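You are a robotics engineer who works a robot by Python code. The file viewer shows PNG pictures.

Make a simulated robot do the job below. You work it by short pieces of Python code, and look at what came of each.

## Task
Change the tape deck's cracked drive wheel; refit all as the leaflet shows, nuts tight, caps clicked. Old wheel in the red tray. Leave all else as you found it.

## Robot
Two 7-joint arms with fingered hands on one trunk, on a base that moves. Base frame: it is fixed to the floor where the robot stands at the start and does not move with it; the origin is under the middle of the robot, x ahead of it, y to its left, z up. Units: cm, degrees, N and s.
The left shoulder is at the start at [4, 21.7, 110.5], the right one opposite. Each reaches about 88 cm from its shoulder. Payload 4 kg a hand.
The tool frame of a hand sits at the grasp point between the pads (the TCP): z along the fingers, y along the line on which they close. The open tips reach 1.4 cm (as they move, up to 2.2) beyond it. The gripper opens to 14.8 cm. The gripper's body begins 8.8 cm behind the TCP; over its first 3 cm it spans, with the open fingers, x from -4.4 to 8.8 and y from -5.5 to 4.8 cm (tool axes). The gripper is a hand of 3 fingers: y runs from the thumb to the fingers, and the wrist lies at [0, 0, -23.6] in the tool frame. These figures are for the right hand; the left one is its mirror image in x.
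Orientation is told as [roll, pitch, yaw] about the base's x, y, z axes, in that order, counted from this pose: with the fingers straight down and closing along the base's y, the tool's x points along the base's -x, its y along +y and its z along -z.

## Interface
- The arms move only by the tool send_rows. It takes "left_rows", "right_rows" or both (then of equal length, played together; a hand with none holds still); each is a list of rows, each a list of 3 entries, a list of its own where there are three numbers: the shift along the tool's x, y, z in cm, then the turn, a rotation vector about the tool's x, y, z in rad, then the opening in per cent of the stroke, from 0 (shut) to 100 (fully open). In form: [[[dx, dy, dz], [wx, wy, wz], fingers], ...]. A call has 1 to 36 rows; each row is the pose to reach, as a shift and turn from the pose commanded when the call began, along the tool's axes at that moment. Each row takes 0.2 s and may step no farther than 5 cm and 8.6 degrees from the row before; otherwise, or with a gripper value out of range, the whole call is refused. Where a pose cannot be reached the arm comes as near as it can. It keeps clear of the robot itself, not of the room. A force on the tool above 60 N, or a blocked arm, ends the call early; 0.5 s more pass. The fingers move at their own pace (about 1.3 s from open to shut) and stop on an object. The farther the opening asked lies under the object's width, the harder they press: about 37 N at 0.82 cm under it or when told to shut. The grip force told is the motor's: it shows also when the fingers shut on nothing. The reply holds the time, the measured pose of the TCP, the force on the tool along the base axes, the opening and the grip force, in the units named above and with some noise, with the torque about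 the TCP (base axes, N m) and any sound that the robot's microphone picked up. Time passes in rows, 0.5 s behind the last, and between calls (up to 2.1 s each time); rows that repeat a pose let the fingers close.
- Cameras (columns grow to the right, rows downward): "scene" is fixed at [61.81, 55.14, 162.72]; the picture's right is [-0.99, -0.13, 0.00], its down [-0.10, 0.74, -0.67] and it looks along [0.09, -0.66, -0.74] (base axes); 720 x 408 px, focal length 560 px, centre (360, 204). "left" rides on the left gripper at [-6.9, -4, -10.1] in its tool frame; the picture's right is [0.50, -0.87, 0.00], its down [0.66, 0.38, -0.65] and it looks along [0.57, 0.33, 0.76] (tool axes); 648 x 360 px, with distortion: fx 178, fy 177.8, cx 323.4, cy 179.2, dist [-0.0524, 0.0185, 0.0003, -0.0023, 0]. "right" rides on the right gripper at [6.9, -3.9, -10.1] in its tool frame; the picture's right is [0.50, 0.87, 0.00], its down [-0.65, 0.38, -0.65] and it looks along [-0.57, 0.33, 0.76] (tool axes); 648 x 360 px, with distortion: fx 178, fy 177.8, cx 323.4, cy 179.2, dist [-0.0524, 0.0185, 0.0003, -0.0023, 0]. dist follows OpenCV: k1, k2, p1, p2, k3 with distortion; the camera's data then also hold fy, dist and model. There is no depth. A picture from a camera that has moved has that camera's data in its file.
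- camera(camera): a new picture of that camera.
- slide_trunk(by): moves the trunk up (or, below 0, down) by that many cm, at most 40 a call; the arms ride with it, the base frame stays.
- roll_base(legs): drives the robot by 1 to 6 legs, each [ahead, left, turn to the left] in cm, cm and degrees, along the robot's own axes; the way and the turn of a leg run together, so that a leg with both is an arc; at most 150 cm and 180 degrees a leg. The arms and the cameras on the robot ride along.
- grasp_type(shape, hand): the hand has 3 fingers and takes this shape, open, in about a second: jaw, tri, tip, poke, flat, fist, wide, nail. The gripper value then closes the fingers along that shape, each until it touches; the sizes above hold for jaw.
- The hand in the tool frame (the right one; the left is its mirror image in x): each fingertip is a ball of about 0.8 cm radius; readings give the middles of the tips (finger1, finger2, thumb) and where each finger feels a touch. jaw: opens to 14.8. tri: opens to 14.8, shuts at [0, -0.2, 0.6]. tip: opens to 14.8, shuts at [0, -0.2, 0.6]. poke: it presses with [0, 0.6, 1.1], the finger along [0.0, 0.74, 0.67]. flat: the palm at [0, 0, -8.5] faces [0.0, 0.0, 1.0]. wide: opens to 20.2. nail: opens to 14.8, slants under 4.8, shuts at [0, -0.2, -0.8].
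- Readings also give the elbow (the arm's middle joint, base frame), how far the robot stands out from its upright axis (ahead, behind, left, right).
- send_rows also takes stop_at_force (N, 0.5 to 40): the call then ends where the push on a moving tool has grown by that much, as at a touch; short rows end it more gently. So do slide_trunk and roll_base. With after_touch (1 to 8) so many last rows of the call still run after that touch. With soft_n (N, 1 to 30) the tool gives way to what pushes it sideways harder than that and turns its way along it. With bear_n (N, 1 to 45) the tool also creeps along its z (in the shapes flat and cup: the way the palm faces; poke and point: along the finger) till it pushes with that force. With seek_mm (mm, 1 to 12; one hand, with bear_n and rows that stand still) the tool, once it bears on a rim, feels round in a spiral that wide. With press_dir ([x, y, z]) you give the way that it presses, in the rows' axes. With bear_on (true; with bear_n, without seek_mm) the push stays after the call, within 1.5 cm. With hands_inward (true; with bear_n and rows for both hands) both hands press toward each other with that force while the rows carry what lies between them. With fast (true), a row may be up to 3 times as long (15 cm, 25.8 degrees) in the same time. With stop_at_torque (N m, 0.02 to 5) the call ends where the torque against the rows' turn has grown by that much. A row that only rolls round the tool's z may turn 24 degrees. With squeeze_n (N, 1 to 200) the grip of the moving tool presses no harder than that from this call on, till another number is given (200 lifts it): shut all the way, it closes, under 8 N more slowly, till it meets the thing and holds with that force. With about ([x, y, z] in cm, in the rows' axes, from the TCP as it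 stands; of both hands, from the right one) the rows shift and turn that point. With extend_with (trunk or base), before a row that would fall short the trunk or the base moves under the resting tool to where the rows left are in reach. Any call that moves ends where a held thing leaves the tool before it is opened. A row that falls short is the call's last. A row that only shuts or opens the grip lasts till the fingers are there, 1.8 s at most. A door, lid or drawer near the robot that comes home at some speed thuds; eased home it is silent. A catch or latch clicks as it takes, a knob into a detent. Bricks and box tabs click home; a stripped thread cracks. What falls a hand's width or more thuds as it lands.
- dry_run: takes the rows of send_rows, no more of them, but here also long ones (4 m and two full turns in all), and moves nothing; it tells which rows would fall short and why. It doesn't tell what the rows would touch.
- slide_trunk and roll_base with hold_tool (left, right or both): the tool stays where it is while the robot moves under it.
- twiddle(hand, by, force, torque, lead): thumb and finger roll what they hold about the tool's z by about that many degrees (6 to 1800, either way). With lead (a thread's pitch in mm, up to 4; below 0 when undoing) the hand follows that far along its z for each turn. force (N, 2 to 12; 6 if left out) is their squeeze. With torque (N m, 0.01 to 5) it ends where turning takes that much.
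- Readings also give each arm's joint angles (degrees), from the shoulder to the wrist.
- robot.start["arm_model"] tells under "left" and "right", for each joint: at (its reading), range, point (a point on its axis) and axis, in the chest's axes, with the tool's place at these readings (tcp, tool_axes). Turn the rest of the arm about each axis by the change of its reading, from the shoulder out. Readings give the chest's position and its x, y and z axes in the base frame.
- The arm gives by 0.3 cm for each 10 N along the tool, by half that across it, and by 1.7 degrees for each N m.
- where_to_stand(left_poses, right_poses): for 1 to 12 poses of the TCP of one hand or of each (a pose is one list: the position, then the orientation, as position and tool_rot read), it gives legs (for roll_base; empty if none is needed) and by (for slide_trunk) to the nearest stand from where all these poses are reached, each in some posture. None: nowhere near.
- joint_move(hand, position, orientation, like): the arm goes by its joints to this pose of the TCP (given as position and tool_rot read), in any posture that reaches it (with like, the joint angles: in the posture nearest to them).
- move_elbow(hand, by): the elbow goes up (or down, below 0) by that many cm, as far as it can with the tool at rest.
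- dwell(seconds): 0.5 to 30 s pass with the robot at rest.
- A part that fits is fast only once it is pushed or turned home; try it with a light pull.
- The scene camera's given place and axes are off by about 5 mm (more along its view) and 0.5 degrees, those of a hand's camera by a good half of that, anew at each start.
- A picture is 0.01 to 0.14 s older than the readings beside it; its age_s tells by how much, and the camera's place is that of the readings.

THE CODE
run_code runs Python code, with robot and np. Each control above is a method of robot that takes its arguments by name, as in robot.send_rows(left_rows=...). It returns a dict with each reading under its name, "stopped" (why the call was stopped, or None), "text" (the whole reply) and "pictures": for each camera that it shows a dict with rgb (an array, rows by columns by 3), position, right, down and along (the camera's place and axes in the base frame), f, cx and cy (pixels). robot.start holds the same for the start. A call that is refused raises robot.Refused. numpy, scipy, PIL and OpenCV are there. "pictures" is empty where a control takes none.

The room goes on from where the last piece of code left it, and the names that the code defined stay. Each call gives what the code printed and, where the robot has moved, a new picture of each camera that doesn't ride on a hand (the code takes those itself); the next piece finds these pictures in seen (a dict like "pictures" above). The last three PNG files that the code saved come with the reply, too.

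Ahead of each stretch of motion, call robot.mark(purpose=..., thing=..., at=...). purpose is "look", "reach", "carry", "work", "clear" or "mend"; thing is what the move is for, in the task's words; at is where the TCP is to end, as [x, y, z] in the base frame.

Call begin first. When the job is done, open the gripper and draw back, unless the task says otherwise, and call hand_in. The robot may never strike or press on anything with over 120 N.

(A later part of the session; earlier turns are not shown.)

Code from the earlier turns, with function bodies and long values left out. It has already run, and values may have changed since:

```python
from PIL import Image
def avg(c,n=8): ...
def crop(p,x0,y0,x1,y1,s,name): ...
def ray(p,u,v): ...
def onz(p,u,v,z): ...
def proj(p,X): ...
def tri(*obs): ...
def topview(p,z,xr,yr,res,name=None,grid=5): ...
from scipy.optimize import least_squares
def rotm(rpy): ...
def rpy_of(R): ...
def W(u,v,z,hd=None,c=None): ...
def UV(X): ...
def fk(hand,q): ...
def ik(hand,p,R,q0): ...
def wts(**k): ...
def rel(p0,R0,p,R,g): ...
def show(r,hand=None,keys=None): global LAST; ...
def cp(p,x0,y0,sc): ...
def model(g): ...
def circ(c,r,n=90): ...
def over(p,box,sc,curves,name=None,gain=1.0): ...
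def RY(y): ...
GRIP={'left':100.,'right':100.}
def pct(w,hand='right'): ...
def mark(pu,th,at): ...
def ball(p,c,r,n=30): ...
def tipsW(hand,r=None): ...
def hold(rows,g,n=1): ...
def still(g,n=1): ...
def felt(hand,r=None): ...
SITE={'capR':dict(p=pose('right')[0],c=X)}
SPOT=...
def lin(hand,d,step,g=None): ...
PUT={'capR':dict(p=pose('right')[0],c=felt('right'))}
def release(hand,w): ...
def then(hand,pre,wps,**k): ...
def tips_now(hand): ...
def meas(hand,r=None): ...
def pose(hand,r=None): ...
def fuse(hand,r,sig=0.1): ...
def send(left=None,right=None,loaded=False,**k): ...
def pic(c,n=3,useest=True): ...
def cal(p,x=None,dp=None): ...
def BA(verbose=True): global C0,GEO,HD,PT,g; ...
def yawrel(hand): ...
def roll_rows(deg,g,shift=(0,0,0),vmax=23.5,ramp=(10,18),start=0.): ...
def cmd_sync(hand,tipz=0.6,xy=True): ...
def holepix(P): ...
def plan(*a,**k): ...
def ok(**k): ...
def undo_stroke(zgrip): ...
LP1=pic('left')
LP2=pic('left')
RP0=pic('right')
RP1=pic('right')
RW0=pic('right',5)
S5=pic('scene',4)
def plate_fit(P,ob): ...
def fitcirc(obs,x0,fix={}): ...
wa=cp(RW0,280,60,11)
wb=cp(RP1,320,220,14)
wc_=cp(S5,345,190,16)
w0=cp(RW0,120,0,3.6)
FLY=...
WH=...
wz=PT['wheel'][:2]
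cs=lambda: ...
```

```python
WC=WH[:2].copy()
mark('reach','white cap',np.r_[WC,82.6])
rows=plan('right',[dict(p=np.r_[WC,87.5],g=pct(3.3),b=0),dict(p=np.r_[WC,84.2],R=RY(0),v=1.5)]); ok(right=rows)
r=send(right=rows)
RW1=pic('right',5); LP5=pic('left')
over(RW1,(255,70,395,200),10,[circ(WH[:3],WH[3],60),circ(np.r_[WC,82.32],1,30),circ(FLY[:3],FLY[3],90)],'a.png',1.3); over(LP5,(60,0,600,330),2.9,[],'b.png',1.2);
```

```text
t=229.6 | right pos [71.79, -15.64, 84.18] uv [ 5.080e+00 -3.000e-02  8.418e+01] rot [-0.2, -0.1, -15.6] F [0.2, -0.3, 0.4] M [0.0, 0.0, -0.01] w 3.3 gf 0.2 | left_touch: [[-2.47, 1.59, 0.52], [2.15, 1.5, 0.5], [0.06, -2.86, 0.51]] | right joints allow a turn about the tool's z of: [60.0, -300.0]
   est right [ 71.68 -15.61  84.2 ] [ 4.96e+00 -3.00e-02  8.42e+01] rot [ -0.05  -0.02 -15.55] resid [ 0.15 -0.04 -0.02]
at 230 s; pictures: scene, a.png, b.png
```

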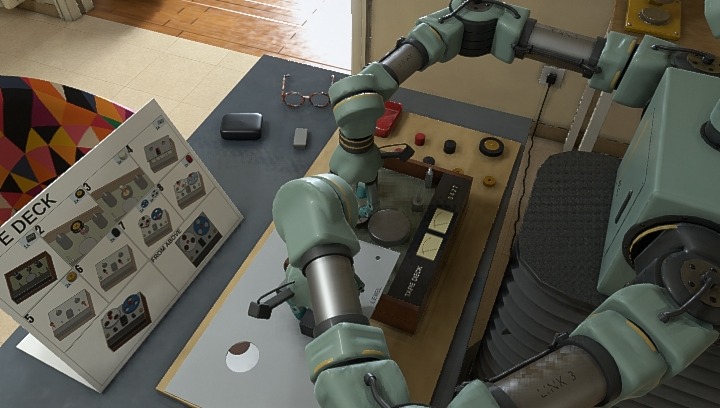

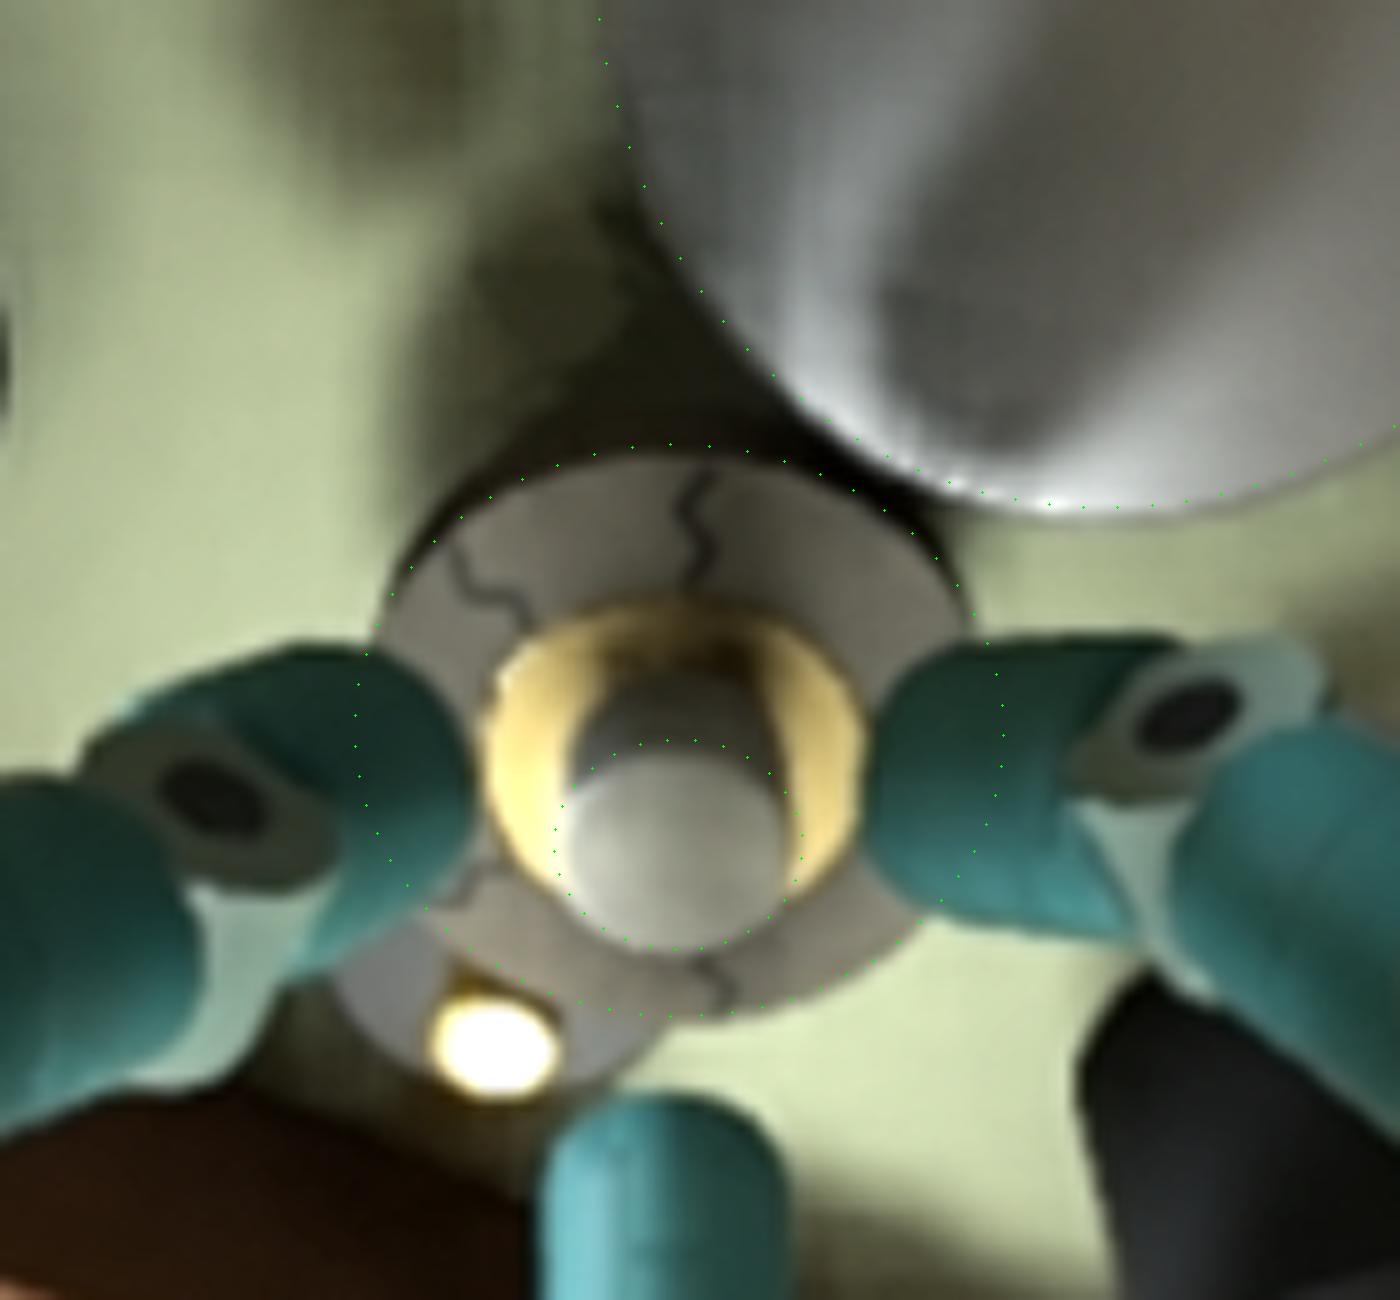

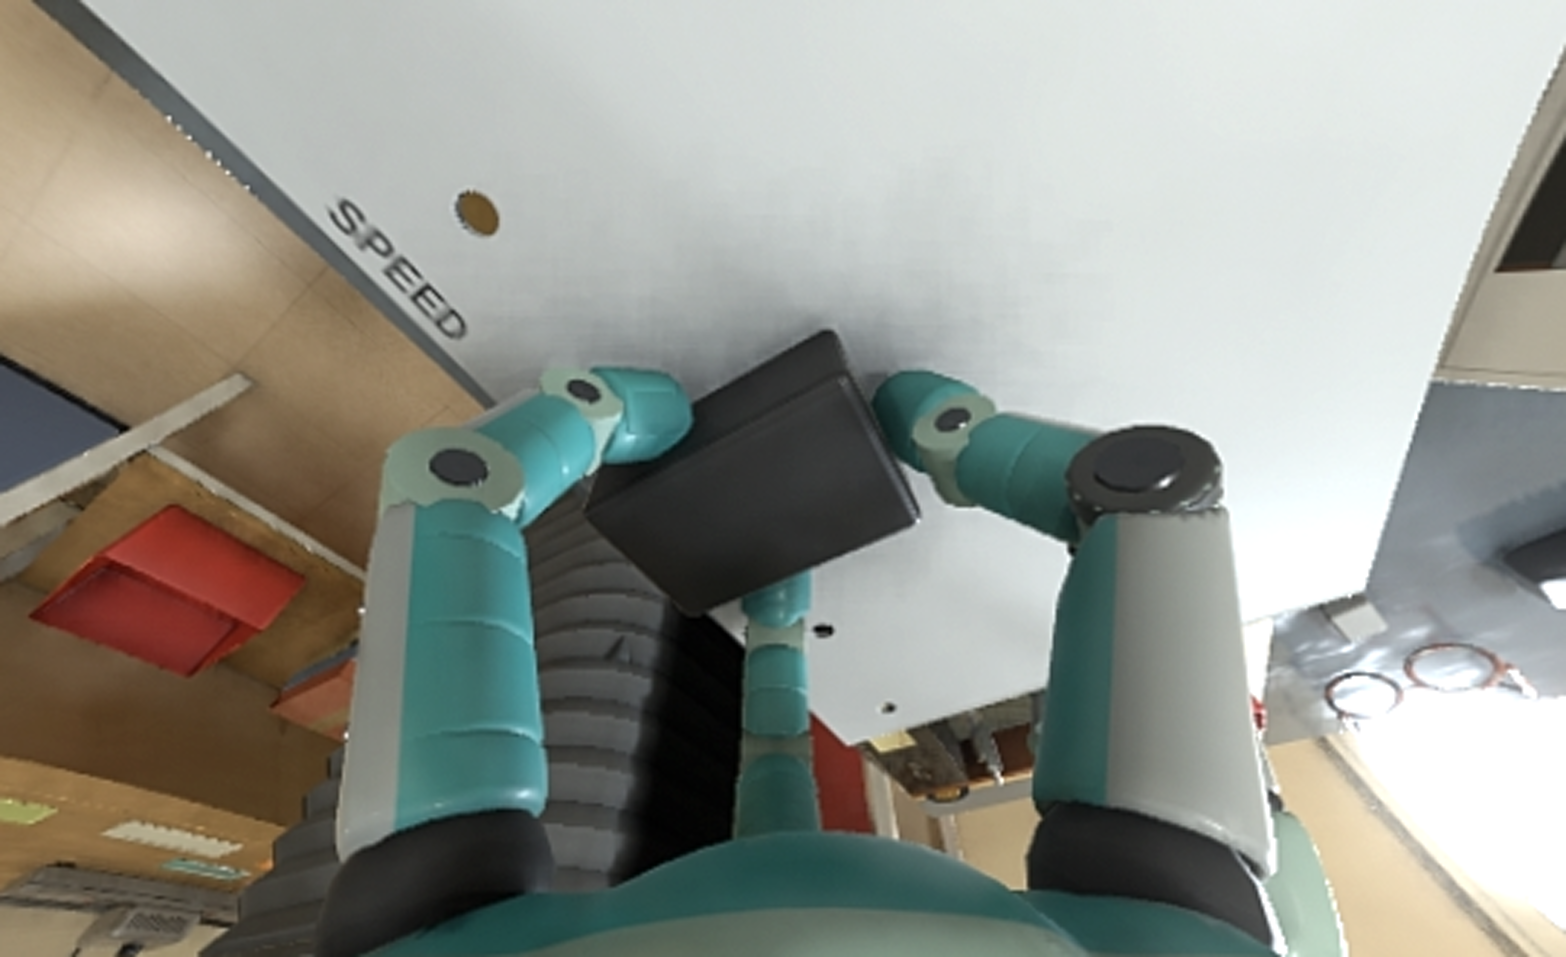

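```python
p,R=pose('right')
rows=[rel(p,R,np.r_[WC,z],R,GRIP['right']) for z in [83.8,83.35,83.0,82.8,82.65,82.52,82.4,82.28,82.16,82.04]]
r=send(right=rows,stop_at_force=2.0); print(cmd_sync('right',xy=False))
RW2=pic('right',4)
r=send(right=still(0),squeeze_n=25,loaded=True); X=felt('right'); SITE['wcap']=dict(p=pose('right')[0],c=X)
RW3=pic('right',4)
Image.fromarray(np.hstack([over(RW2,(265,100,385,215),6.5,[circ(np.r_[WC,82.32],1,30)],gain=1.3),over(RW3,(265,100,385,215),6.5,[],gain=1.3)])).save('a.png')
```

```text
t=231.7 | STOPPED: stopped in row 8 (right hand): the force on the tool changed by as much as was asked; the commanded pose now lies on the row's line, as far along as the tool got | right pos [71.62, -15.43, 82.57] uv [ 4.86  0.13 82.57] rot [-0.2, -0.1, -15.8] F [-0.8, 0.9, 1.4] M [-0.03, 0.01, -0.01] w 3.3 gf 0.1 | left_touch: [[-2.35, 1.64, 0.48], [2.21, 1.52, 0.51], [-0.02, -2.94, 0.49]] | right_touch: [[1.89, 1.42, 1.46], None, [-0.1, -2.64, 1.51]] | right joints allow a turn about the tool's z of: [60.0, -300.0] | stopped in row 8 (right hand): the force on the tool changed by as much as was asked; the commanded pose now lies on the row's line, as far along as the tool got
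   est right [ 71.64 -15.57  82.57] [ 4.92  0.   82.57] rot [ -0.09  -0.04 -15.61] resid [-0.02  0.17  0.53]
[ 71.63110987 -15.61009759  82.5934063 ]
t=232.5 | right pos [71.64, -15.46, 82.59] uv [ 4.89  0.1  82.59] rot [-0.2, -0.2, -15.9] F [1.3, -0.9, 2.3] M [-0.04, -0.04, -0.02] w 1.74 gf 0.0 | left_mean force: [-0.2, -0.08, -5.58] | left_touch: [[-2.4, 1.58, 0.55], [2.21, 1.44, 0.48], [0.04, -2.85, 0.54]] | right_mean force: [-0.3, -0.24, 2.08] | right_touch: [[1.46, 0.79, 1.44], [-1.27, 0.85, 1.29], [-0.03, -0.89, 0.7]] | right joints allow a turn about the tool's z of: [60.0, -300.0]
   est right [ 71.64 -15.56  82.59] [ 4.92  0.   82.59] rot [ -0.09  -0.04 -15.61] resid [-0.    0.11 -0.  ]
tips [[1.56, 0.9, 0.6], [-1.46, 0.83, 0.57], [-0.04, -1.64, 0.63]] centre(tool) [0.07 0.07] dia 1.82 world [ 71.59 -15.38  81.99] uv [ 4.82  0.17 81.99]
at 233 s; pictures: scene, a.png
```

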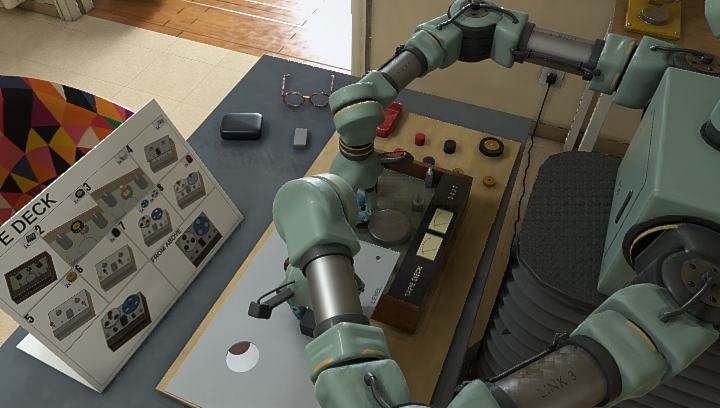

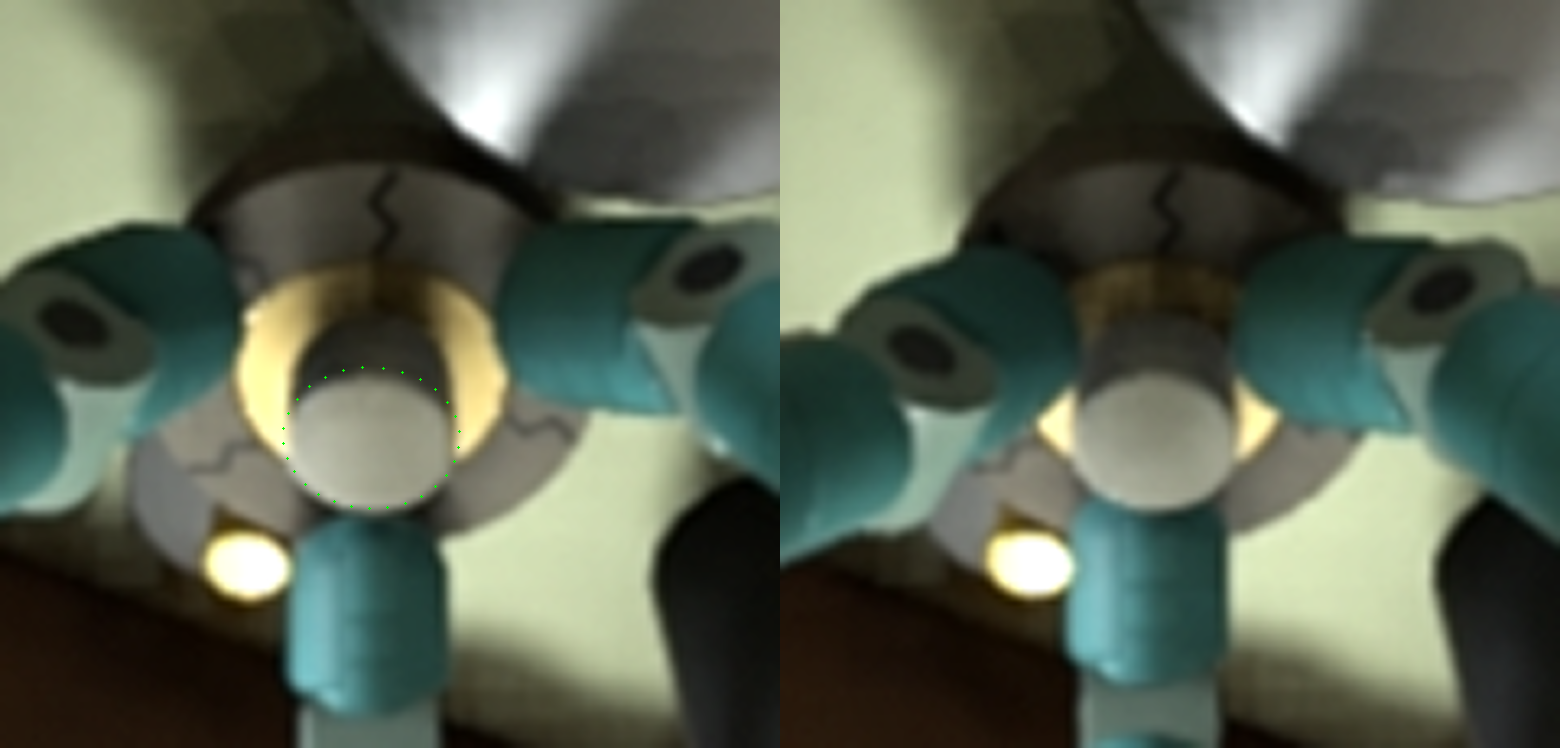

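```python
p,R=pose('right')
mark('work','white cap',p+[0,0,3])
rows=[rel(p,R,p+[0,0,z],R,0) for z in [0,0.03,0.15,0.35,0.6,0.95,1.4,2.0,2.6,3.0]]
r=send(right=rows,squeeze_n=25); X=felt('right')
RW4=pic('right',4); over(RW4,(255,70,395,210),8,[],'a.png',1.3);
```

```text
t=235.0 | right pos [71.77, -15.7, 85.44] uv [ 5.08 -0.09 85.44] rot [-0.2, -0.2, -15.8] F [0.7, -0.2, -0.2] M [0.03, -0.01, -0.02] w 1.61 gf 24.4 | left_touch: [[-2.46, 1.67, 0.55], [2.2, 1.53, 0.46], [0.03, -2.93, 0.5]] | right_touch: [[0.74, 0.49, 0.53], [-0.92, 0.61, 0.49], [-0.1, -0.78, 0.51]] | right joints allow a turn about the tool's z of: [60.0, -300.0] | heard: pop
   est right [ 71.66 -15.59  85.57] [ 4.940e+00 -1.000e-02  8.557e+01] rot [ -0.12  -0.08 -15.66] resid [ 0.13 -0.14 -0.15]
tips [[1.31, 0.75, 0.52], [-1.41, 0.87, 0.52], [0.12, -1.28, 0.48]] centre(tool) [-0.08  0.2 ] dia 1.38 world [ 71.9  -15.53  84.93] uv [ 5.16  0.1  84.93]
at 235 s; pictures: scene, a.png
```

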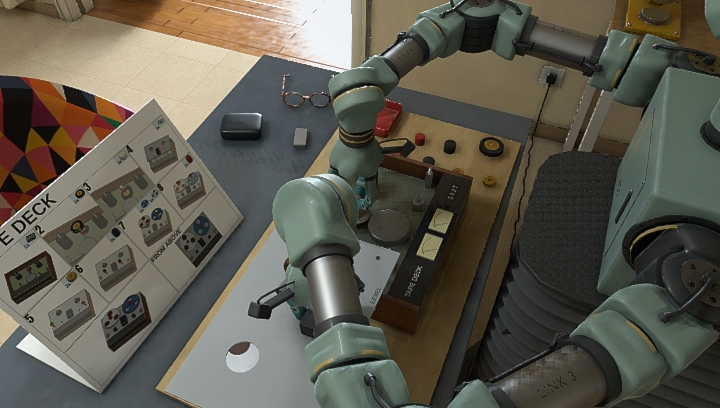

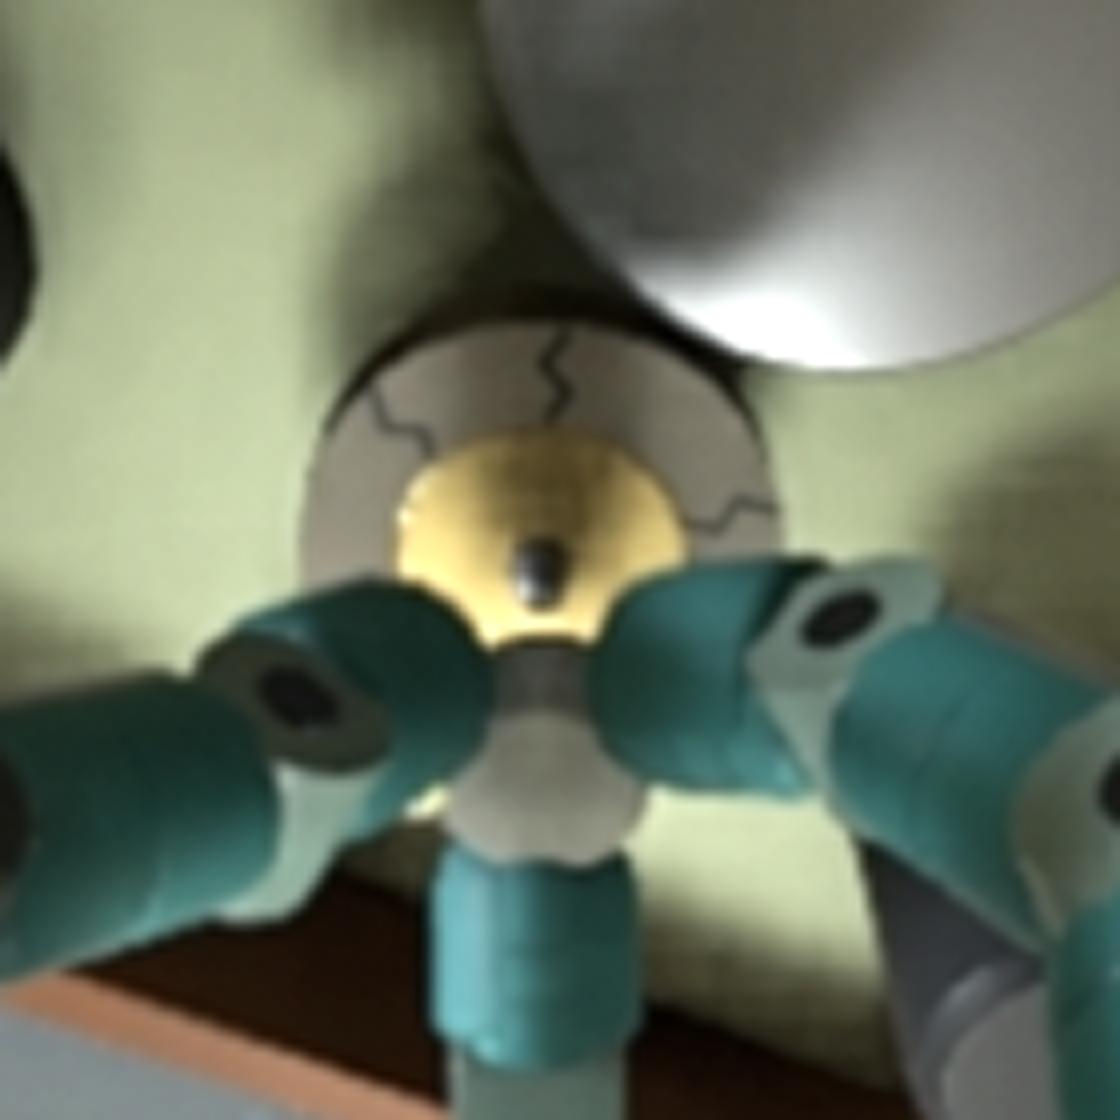

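```python
p=pose('right')[0]; t=W(*SPOT['wcap'],75.75)
mark('carry','white cap',t)
rows=plan('right',[dict(p=np.r_[p[:2],91],R=RY(0),b=3),dict(p=W(*SPOT['wcap'],90.5),b=7),dict(p=t+[0,0,.55],b=0),dict(p=t,v=0.3)],vend=0.2); ok(right=rows)
r=send(right=rows); X=felt('right'); PUT['wcap']=dict(p=pose('right')[0],c=X)
P=pic('right',2); over(P,(150,20,520,300),3.5,[],'a.png',1.3)
S6=pic('scene',4); over(S6,(325,170,420,255),13,[circ(WH[:3],WH[3],60),circ(FLY[:3],FLY[3],90)],'b.png',1.7)
# finger joints at an opening of 7.8 cm, from the left camera
q=cal(LP1); p,R=LP1['tcp'],LP1['R']
over(LP1,(60,0,600,330),2.9,[],'c.png',1.1);
```

```text
t=240.2 | right pos [55.33, -49.96, 75.67] uv [ -1.59 -37.5   75.67] rot [0.1, 0.1, -15.4] F [0.6, 0.1, 0.1] M [-0.02, 0.0, 0.0] w 1.62 gf 24.9 | left_touch: [[-2.39, 1.65, 0.43], [2.22, 1.55, 0.57], [-0.02, -2.94, 0.43]] | right_touch: [[0.84, 0.58, 0.61], [-0.88, 0.59, 0.61], [-0.12, -0.79, 0.5]] | right joints allow a turn about the tool's z of: [70.0, -280.0]
   est right [ 55.39 -49.97  75.73] [ -1.52 -37.5   75.73] rot [  0.02   0.03 -15.5 ] resid [-0.08  0.02 -0.08]
tips [[1.18, 0.79, 0.49], [-1.28, 0.72, 0.48], [-0.06, -1.18, 0.49]] centre(tool) [-0.03  0.18] dia 1.12 world [ 55.41 -49.8   75.18] uv [ -1.55 -37.32  75.18]
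at 240 s; pictures: scene, a.png, b.png, c.png
```

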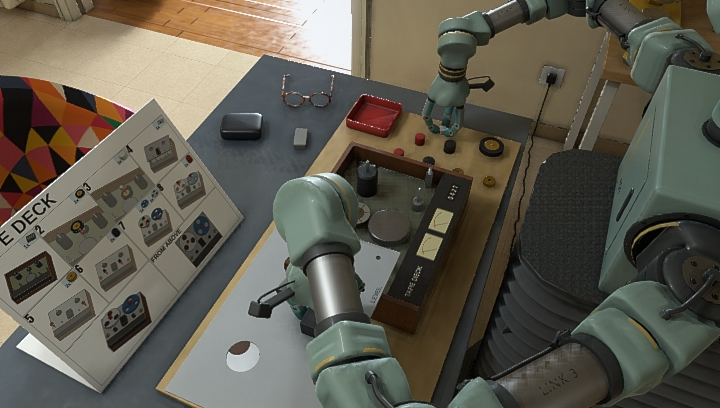

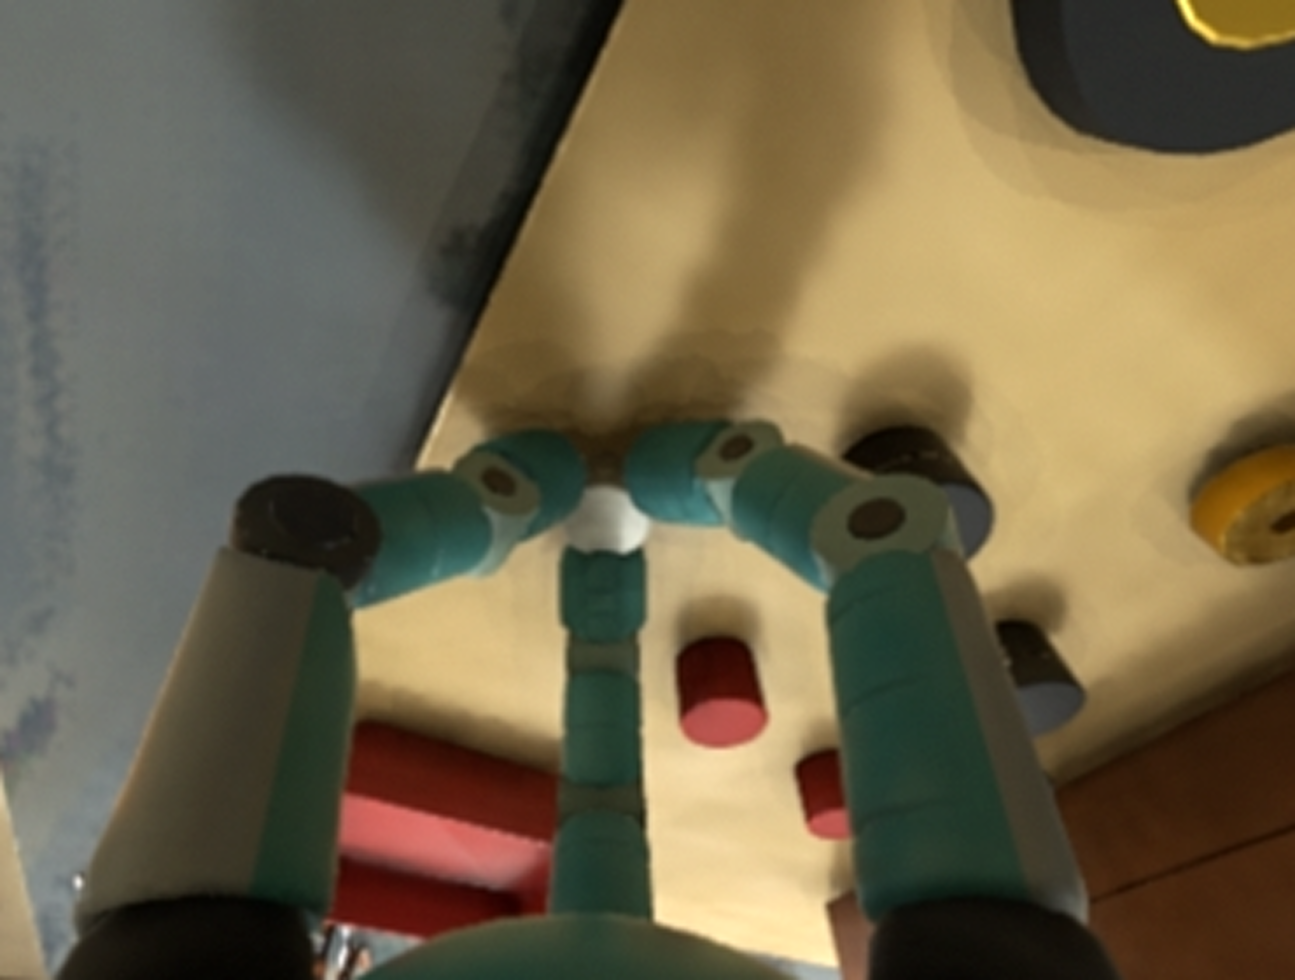

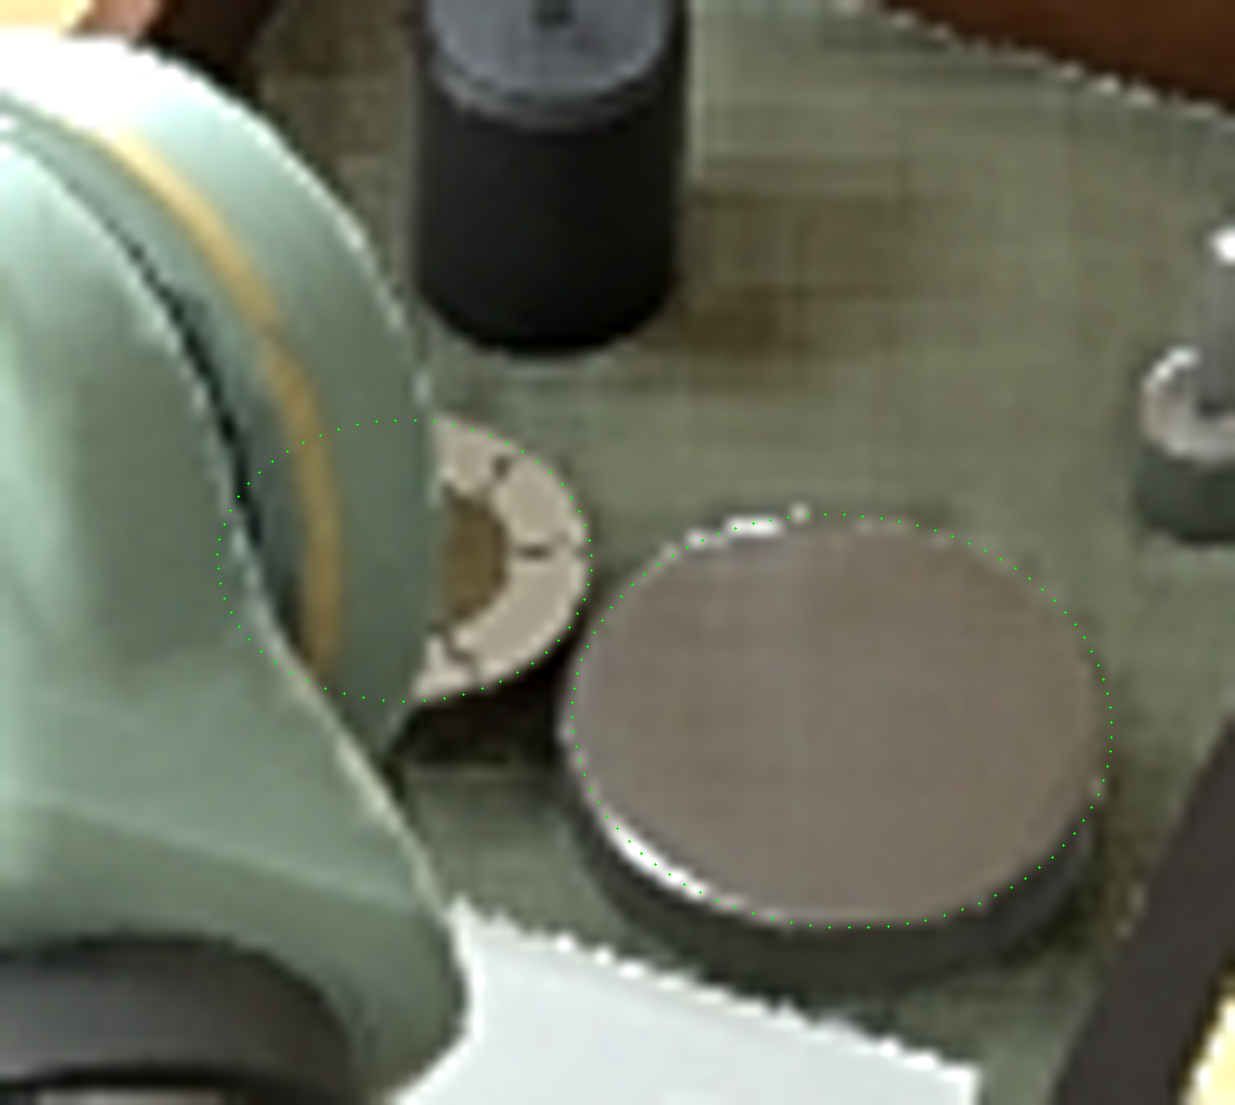

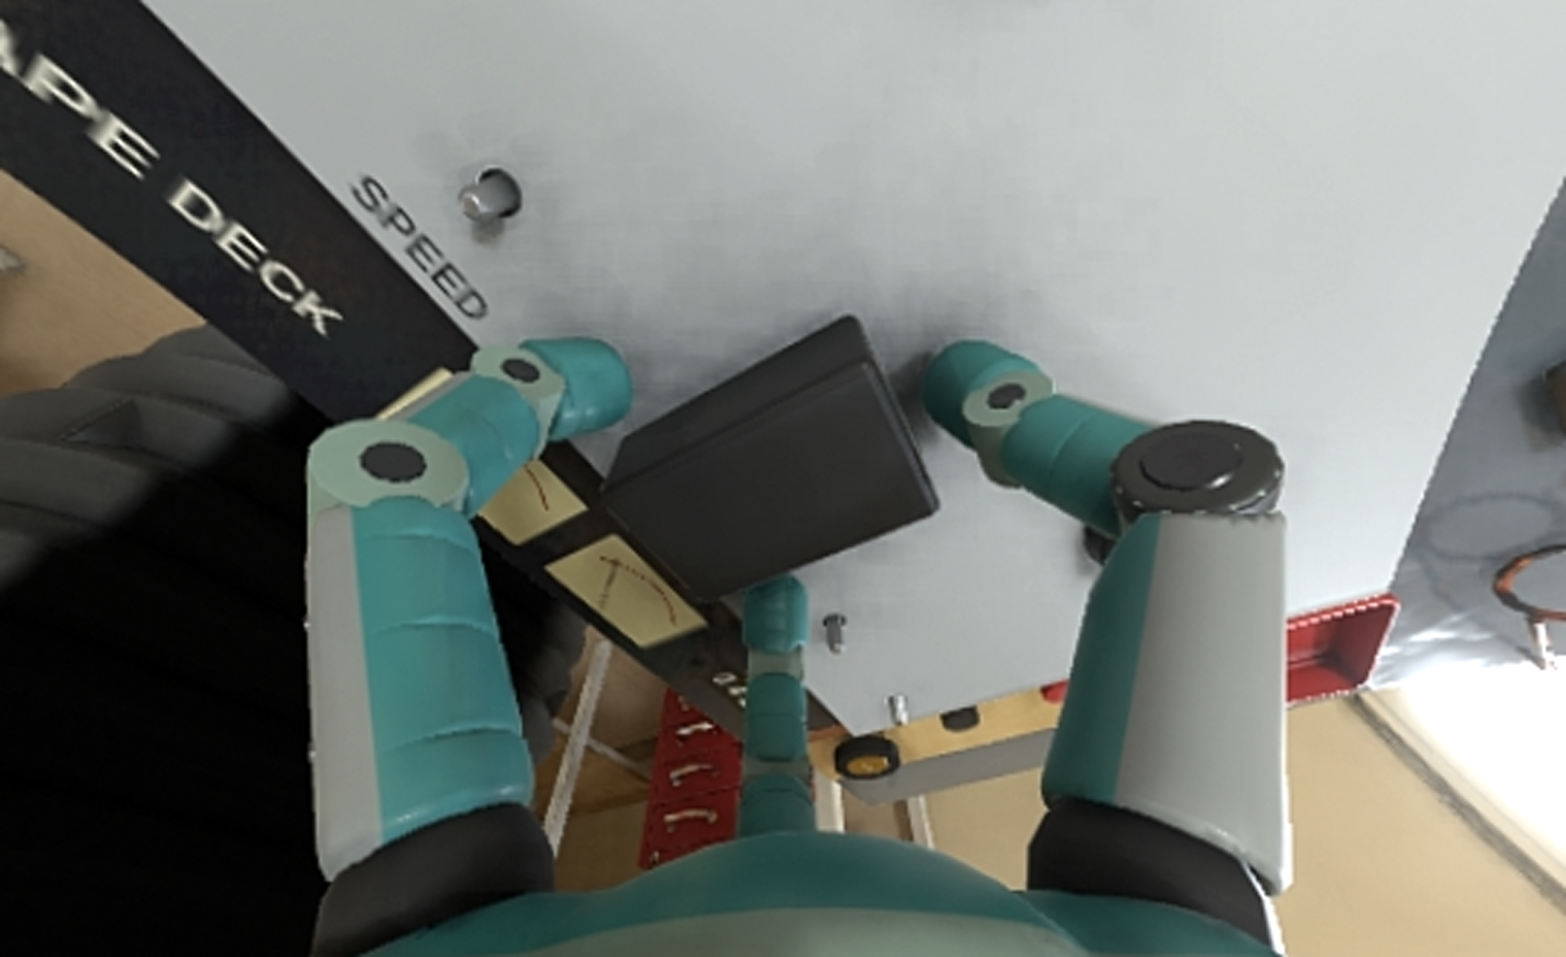

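```python
q=cal(LP1); p,R=LP1['tcp'],LP1['R']; lp=cp(LP1,60,0,2.9)
for nm,(X_,Y_),ang,sg,off in [('f1 distal',(520,371),150,1,.85),('f1 mid',(392,461),150,1,1.0),('th distal',(1006,396),-90,-1,.85),('th mid',(1191,460),-90,-1,1.0)]:
    o,d=ray(q,*lp(X_,Y_)[1:]); o=R.T@(o-p); d=R.T@d
    a=np.radians(ang); e=np.array([np.cos(a),np.sin(a),0]); n=sg*np.array([-np.sin(a),np.cos(a),0])
    t_=(off-o@n)/(d@n); X=o+t_*d; print(nm,'r',(X@e).round(2),'z',X[2].round(2))
w1=cp(RW1,255,70,10); w2=cp(RW2,265,100,6.5)
C=lambda ob:(cal(ob[0]),ob[1],ob[2])
X,e=tri(C(wa(342,881)),C(w1(496,1046)),C(w2(247,565))); print('pin top',UV(X),e); PIN=UV(X)
print('pin at z 81',[UV(onz(*C(o_),81.0)) for o_ in (wa(342,881),w1(496,1046),w2(247,565))])
X,e=tri(C(wa(505,657)),C(w1(679,852)),C(w2(372,442))); print('white cap top',UV(X),e)
X,e=tri(C(w0(117,388)),C((S6,352.5,149.8))); print('inner BR corner',UV(X),e, UV(onz(*C(w0(117,388)),82.6)),UV(onz(*C(w0(968,752)),82.6)))
fitcirc([w0(*q) for q in [(319,290),(380,237),(440,270),(490,340),(440,405),(345,375)]],list(W(6.14,-8.55,84.25))+[2.1],fix={'z':84.25})
w4=cp(RW4,255,70,8); print('axle base',UV(onz(*C(w4(541,565)),81.15)))
```

```text
f1 distal r 5.87 z -1.34
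f1 mid r 6.31 z -4.73
th distal r 5.26 z -1.68
th mid r 6.53 z -4.83
pin top [ 8.35 -0.11 81.23] [0.01, 0.01, 0.01]
pin at z 81 [array([ 8.47e+00, -7.00e-02,  8.10e+01]), array([ 8.54e+00, -5.00e-02,  8.10e+01]), array([ 8.55e+00, -2.00e-02,  8.10e+01])]
white cap top [ 4.880e+00 -8.000e-02  8.244e+01] [0.04, 0.02, 0.02]
inner BR corner [ 12.93 -16.35  81.32] [0.31, 0.31] [ 12.27 -15.79  82.6 ] [12.11 15.45 82.6 ]
centre [ 70.47 -24.21  84.25] uv [ 6.1  -8.64 84.25] r 1.9 rms 1.1
axle base [ 4.950e+00 -2.000e-02  8.115e+01]
at 240 s; pictures: none, as the robot has not moved
```

```python
def clear_wheel(yaw,dx,dy,ro,zt_=81.25,verb=False):
    out={}
    for th in (270+yaw,150+yaw,30+yaw):
        e=np.array([np.cos(np.radians(th)),np.sin(np.radians(th))]); c=np.array([dx,dy])
        b=c@e; rc=-b+np.sqrt(b*b+3.4**2-c@c)
        out['gap']=min(out.get('gap',9),np.linalg.norm(c+ro*e)-2.8-0.8)
        for rr in np.linspace(rc,ro,4):
            J=np.array([[rr,0.6],[rr+0.85+0.25*(4.7-rr),-1.5+0.3*(4.7-rr)],[6.4-0.33*(4.7-rr),-4.8+0.4*(4.7-rr)]])
            for s_ in np.linspace(0,2,13):
                rz=[np.interp(s_,[0,1,2],J[:,i]) for i in (0,1)]; xy=c+rz[0]*e; z=zt_-rz[1]
                for nm,(ox,oy,orad,top) in {'pin':(3.45,-.05,.6,81.2),'fly':(-7,0,4.0,80.6),'tabL':(1.2,8.55,2.1,84.25),'tabR':(1.2,-8.55,2.1,84.25)}.items():
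                    d=np.hypot(max(np.hypot(xy[0]-ox,xy[1]-oy)-orad,0),max(z-top,0))-1.0; out[nm]=min(out.get(nm,9),d)
                out['wall']=min(out.get('wall',9),np.hypot(max(7.3-xy[0],0),max(z-82.6,0))-1.0)
    if verb: print({k:round(float(v),2) for k,v in out.items()})
    return min(out.values())
res=[]
for yaw in range(-24,0,3):
    for dl in (0.5,0.7,0.9,1.1):
        for da in (-25,-10,0,10,25):
            a=np.radians(90+yaw+da); dx,dy=dl*np.cos(a),dl*np.sin(a)
            ro=dl+3.6+0.45
            res.append((clear_wheel(yaw,dx,dy,ro),yaw,dl,da,dx,dy,ro))
res.sort(reverse=True)
for x in res[:6]+[x for x in res if x[2]==0.7][:3]+[x for x in res if x[2]==0.9][:2]: print(np.round(x,2)); clear_wheel(x[1],x[4],x[5],x[6],verb=True)
```

```text
[  0.47 -12.     1.1   10.     0.04   1.1    5.15]
{'gap': 0.47, 'pin': 0.55, 'fly': 0.53, 'tabL': 3.21, 'tabR': 1.25, 'wall': 0.69}
[  0.45 -12.     1.1    0.     0.23   1.08   5.15]
{'gap': 0.45, 'pin': 0.47, 'fly': 0.65, 'tabL': 3.1, 'tabR': 1.13, 'wall': 0.5}
[  0.44  -9.     1.1  -10.     0.36   1.04   5.15]
{'gap': 0.47, 'pin': 0.53, 'fly': 0.44, 'tabL': 3.27, 'tabR': 0.82, 'wall': 0.47}
[  0.44 -15.     1.1   25.    -0.19   1.08   5.15]
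{'gap': 0.58, 'pin': 0.44, 'fly': 0.58, 'tabL': 3.16, 'tabR': 1.63, 'wall': 0.83}
[  0.38 -15.     1.1   10.     0.1    1.1    5.15]
{'gap': 0.47, 'pin': 0.38, 'fly': 0.79, 'tabL': 2.95, 'tabR': 1.46, 'wall': 0.54}
[ 0.37 -9.    1.1   0.    0.17  1.09  5.15]
{'gap': 0.45, 'pin': 0.64, 'fly': 0.37, 'tabL': 3.35, 'tabR': 0.95, 'wall': 0.66}
[  0.17 -12.     0.7   10.     0.02   0.7    4.75]
{'gap': 0.46, 'pin': 0.17, 'fly': 0.22, 'tabL': 3.52, 'tabR': 1.06, 'wall': 0.97}
[  0.12 -12.     0.7    0.     0.15   0.68   4.75]
{'gap': 0.45, 'pin': 0.12, 'fly': 0.29, 'tabL': 3.45, 'tabR': 0.98, 'wall': 0.85}
[  0.09  -9.     0.7  -25.     0.39   0.58   4.75]
{'gap': 0.53, 'pin': 0.09, 'fly': 0.14, 'tabL': 3.6, 'tabR': 0.56, 'wall': 0.7}
[  0.36 -12.     0.9   10.     0.03   0.9    4.95]
{'gap': 0.47, 'pin': 0.36, 'fly': 0.38, 'tabL': 3.37, 'tabR': 1.16, 'wall': 0.83}
[  0.29 -12.     0.9    0.     0.19   0.88   4.95]
{'gap': 0.45, 'pin': 0.29, 'fly': 0.47, 'tabL': 3.28, 'tabR': 1.05, 'wall': 0.67}
at 240 s; pictures: none, as the robot has not moved
```

```python
p=pose('right')[0]
mark('clear','white cap',p+[0,0,3])
r=send(right=release('right',3.3))
WU=np.array([4.92,-0.03]); k=W(WU[0]+0.03,WU[1]+0.95,81.25)
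mark('reach','old drive wheel',k)
rows=plan('right',[dict(p=p+[0,0,3.5],b=0),dict(p=np.r_[p[:2],91],g=pct(6),b=7),dict(p=np.r_[k[:2],91],R=RY(-12),g=pct(8.5),b=2.5),dict(p=np.r_[k[:2],87],b=0),dict(p=np.r_[k[:2],83.6],v=1.3)]); ok(right=rows)
r=send(right=rows); felt('right')
RW5=pic('right',4)
tp=[t-[0,0,2.35] for t in tipsW('right')]
over(RW5,(190,40,450,270),5.5,[circ(W(*WU,81.1),2.8,60),circ(W(8.37,-.08,81.2),.6,20)]+[circ(t,1.0,30) for t in tp],'a.png',1.3);
```

```text
t=241.3 | right pos [55.33, -49.97, 75.66] uv [ -1.58 -37.51  75.66] rot [0.1, 0.1, -15.4] F [-0.5, 0.1, -0.4] M [0.01, -0.02, -0.01] w 3.39 gf 0.1 | left_mean force: [-0.2, -0.07, -5.8] | left_touch: [[-2.48, 1.6, 0.45], [2.17, 1.55, 0.51], [-0.01, -2.88, 0.47]] | right_mean force: [0.0, 0.01, 0.0] | right joints allow a turn about the tool's z of: [70.0, -280.0]
   est right [ 55.38 -49.97  75.72] [ -1.54 -37.5   75.72] rot [  0.04   0.04 -15.48] resid [-0.06  0.   -0.07]
t=246.3 | right pos [71.99, -14.45, 83.68] uv [ 4.95  1.17 83.68] rot [0.1, 0.2, -27.7] F [-0.1, -0.4, 0.3] M [-0.01, 0.04, 0.0] w 8.3 gf 0.0 | left_touch: [[-2.46, 1.59, 0.53], [2.24, 1.5, 0.45], [-0.02, -2.77, 0.49]] | right joints allow a turn about the tool's z of: [50.0, -310.0]
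   est right [ 71.94 -14.62  83.62] [ 4.95  0.99 83.62] rot [  0.03   0.05 -27.58] resid [0.07 0.24 0.08]
tips [[4.34, 2.52, 0.44], [-4.3, 2.48, 0.57], [0.01, -4.95, 0.55]] centre(tool) [0.03 0.03] dia 8.36 world [ 71.97 -14.41  83.16] uv [ 4.93  1.21 83.16]
at 246 s; pictures: scene, a.png
```

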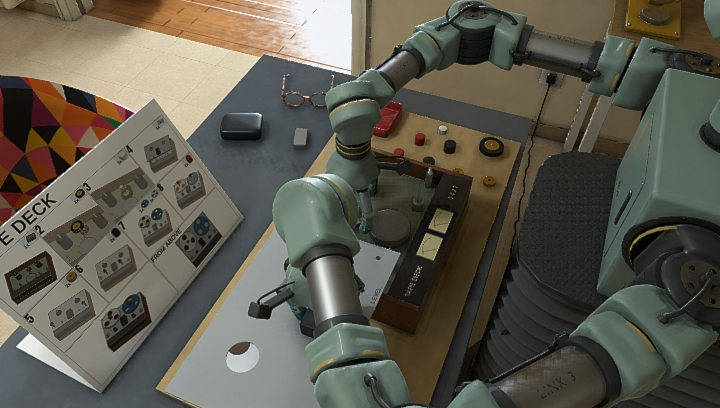

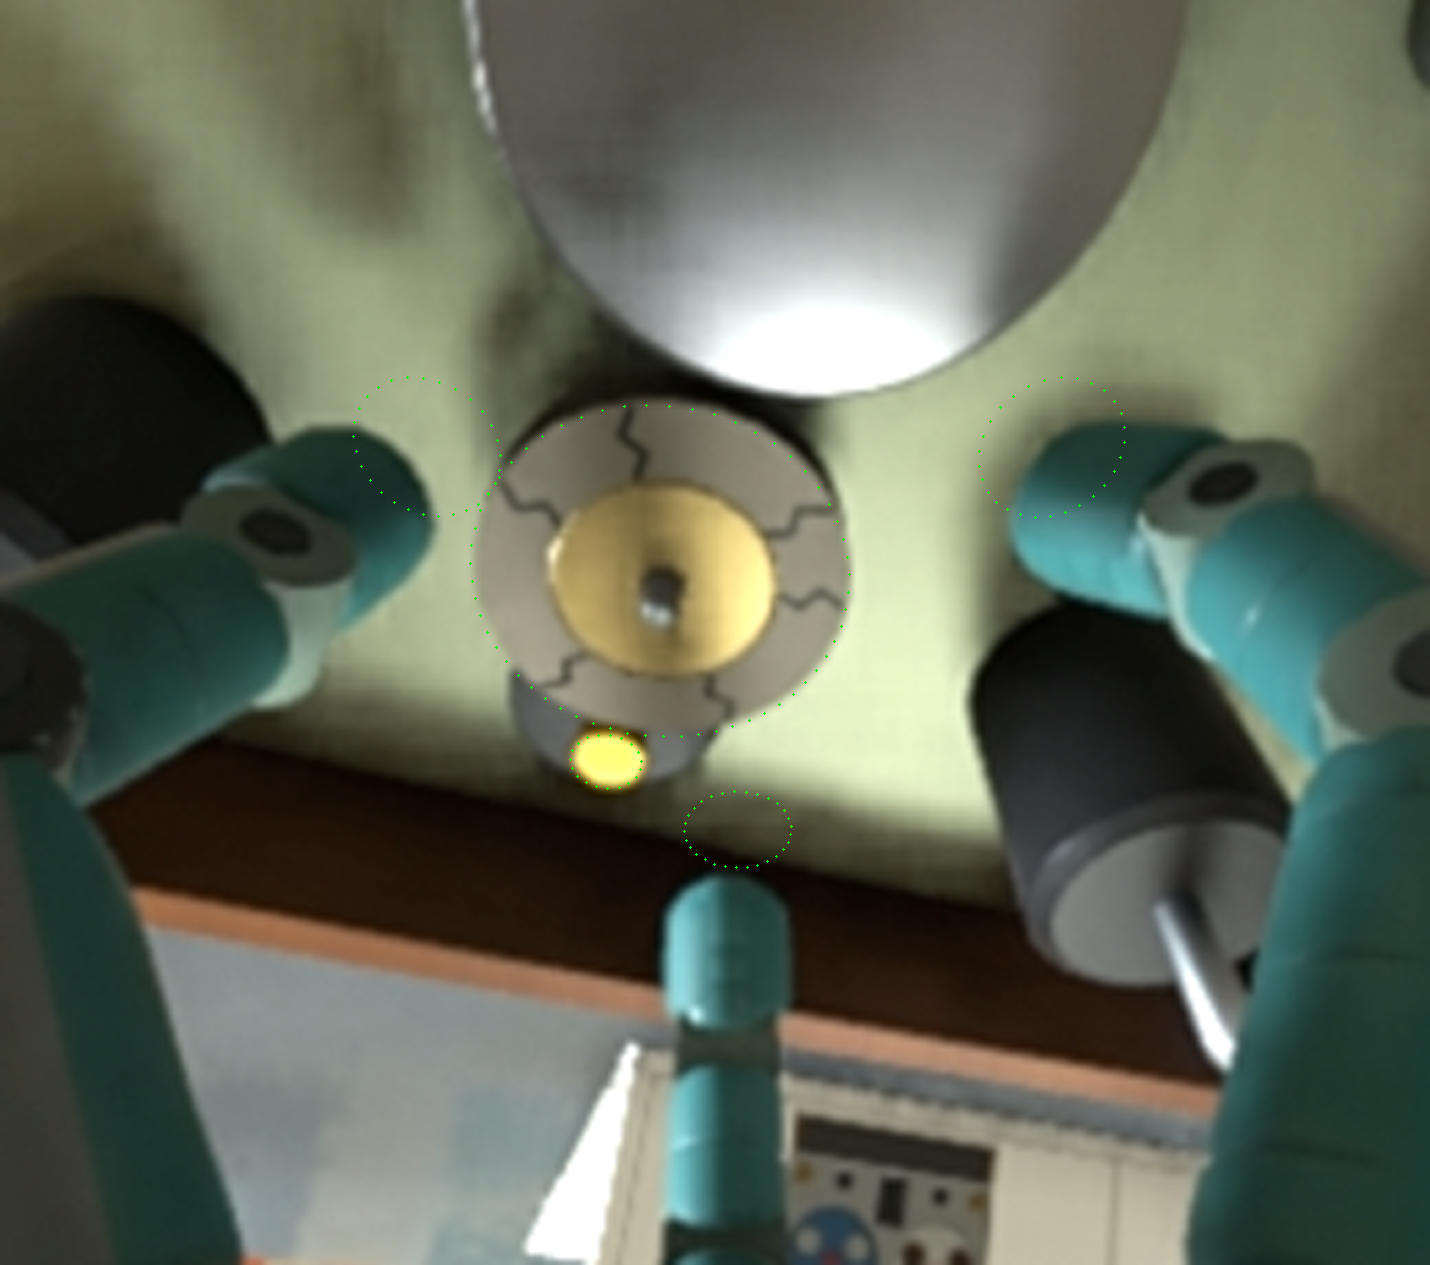

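```python
k=W(WU[0]+0.03,WU[1]+0.95,81.25); p,R=pose('right')
rows=[rel(p,R,np.r_[k[:2],z],R,GRIP['right']) for z in [83.3,82.85,82.45,82.05,81.7,81.42,81.25]]
r=send(right=rows,stop_at_force=3.0)
if not r['stopped']:
    r=send(right=still(0),squeeze_n=9,loaded=True); X=felt('right')
RW6=pic('right',4); over(RW6,(190,40,450,270),5.5,[circ(W(*WU,81.1),2.8,60)],'a.png',1.3);
```

```text
t=248.3 | right pos [71.99, -14.74, 81.27] uv [ 5.03  0.89 81.27] rot [0.1, 0.2, -27.7] F [-0.6, 0.0, 0.6] M [0.0, 0.02, -0.03] w 8.3 gf 0.0 | left_touch: [[-2.37, 1.6, 0.53], [2.19, 1.53, 0.47], [-0.01, -2.78, 0.57]] | right joints allow a turn about the tool's z of: [50.0, -320.0]
   est right [ 71.94 -14.7   81.25] [ 4.97  0.91 81.25] rot [  0.04   0.09 -27.61] resid [ 0.07 -0.05  0.02]
t=250.5 | right pos [71.95, -14.75, 81.28] uv [ 5.    0.87 81.28] rot [0.2, 0.1, -27.7] F [1.0, -0.1, 0.7] M [0.04, 0.0, 0.02] w 5.56 gf 9.2 | left_mean force: [-0.21, 0.18, -5.74] | left_touch: [[-2.4, 1.65, 0.55], [2.25, 1.49, 0.56], [-0.03, -2.78, 0.44]] | right_mean force: [0.08, -0.06, -0.07] | right_touch: [[1.89, 1.11, 0.68], [-2.21, 1.11, 0.58], [-0.05, -3.46, 0.64]] | right joints allow a turn about the tool's z of: [50.0, -320.0]
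   est right [ 71.94 -14.7   81.26] [ 4.97  0.91 81.26] rot [  0.04   0.09 -27.61] resid [ 0.01 -0.05  0.03]
tips [[2.46, 1.39, 0.59], [-2.64, 1.54, 0.62], [-0.01, -4.11, 0.56]] centre(tool) [-0.15 -0.74] dia 5.15 world [ 71.74 -15.48  80.69] uv [ 4.99  0.12 80.69]
at 251 s; pictures: scene, a.png
```

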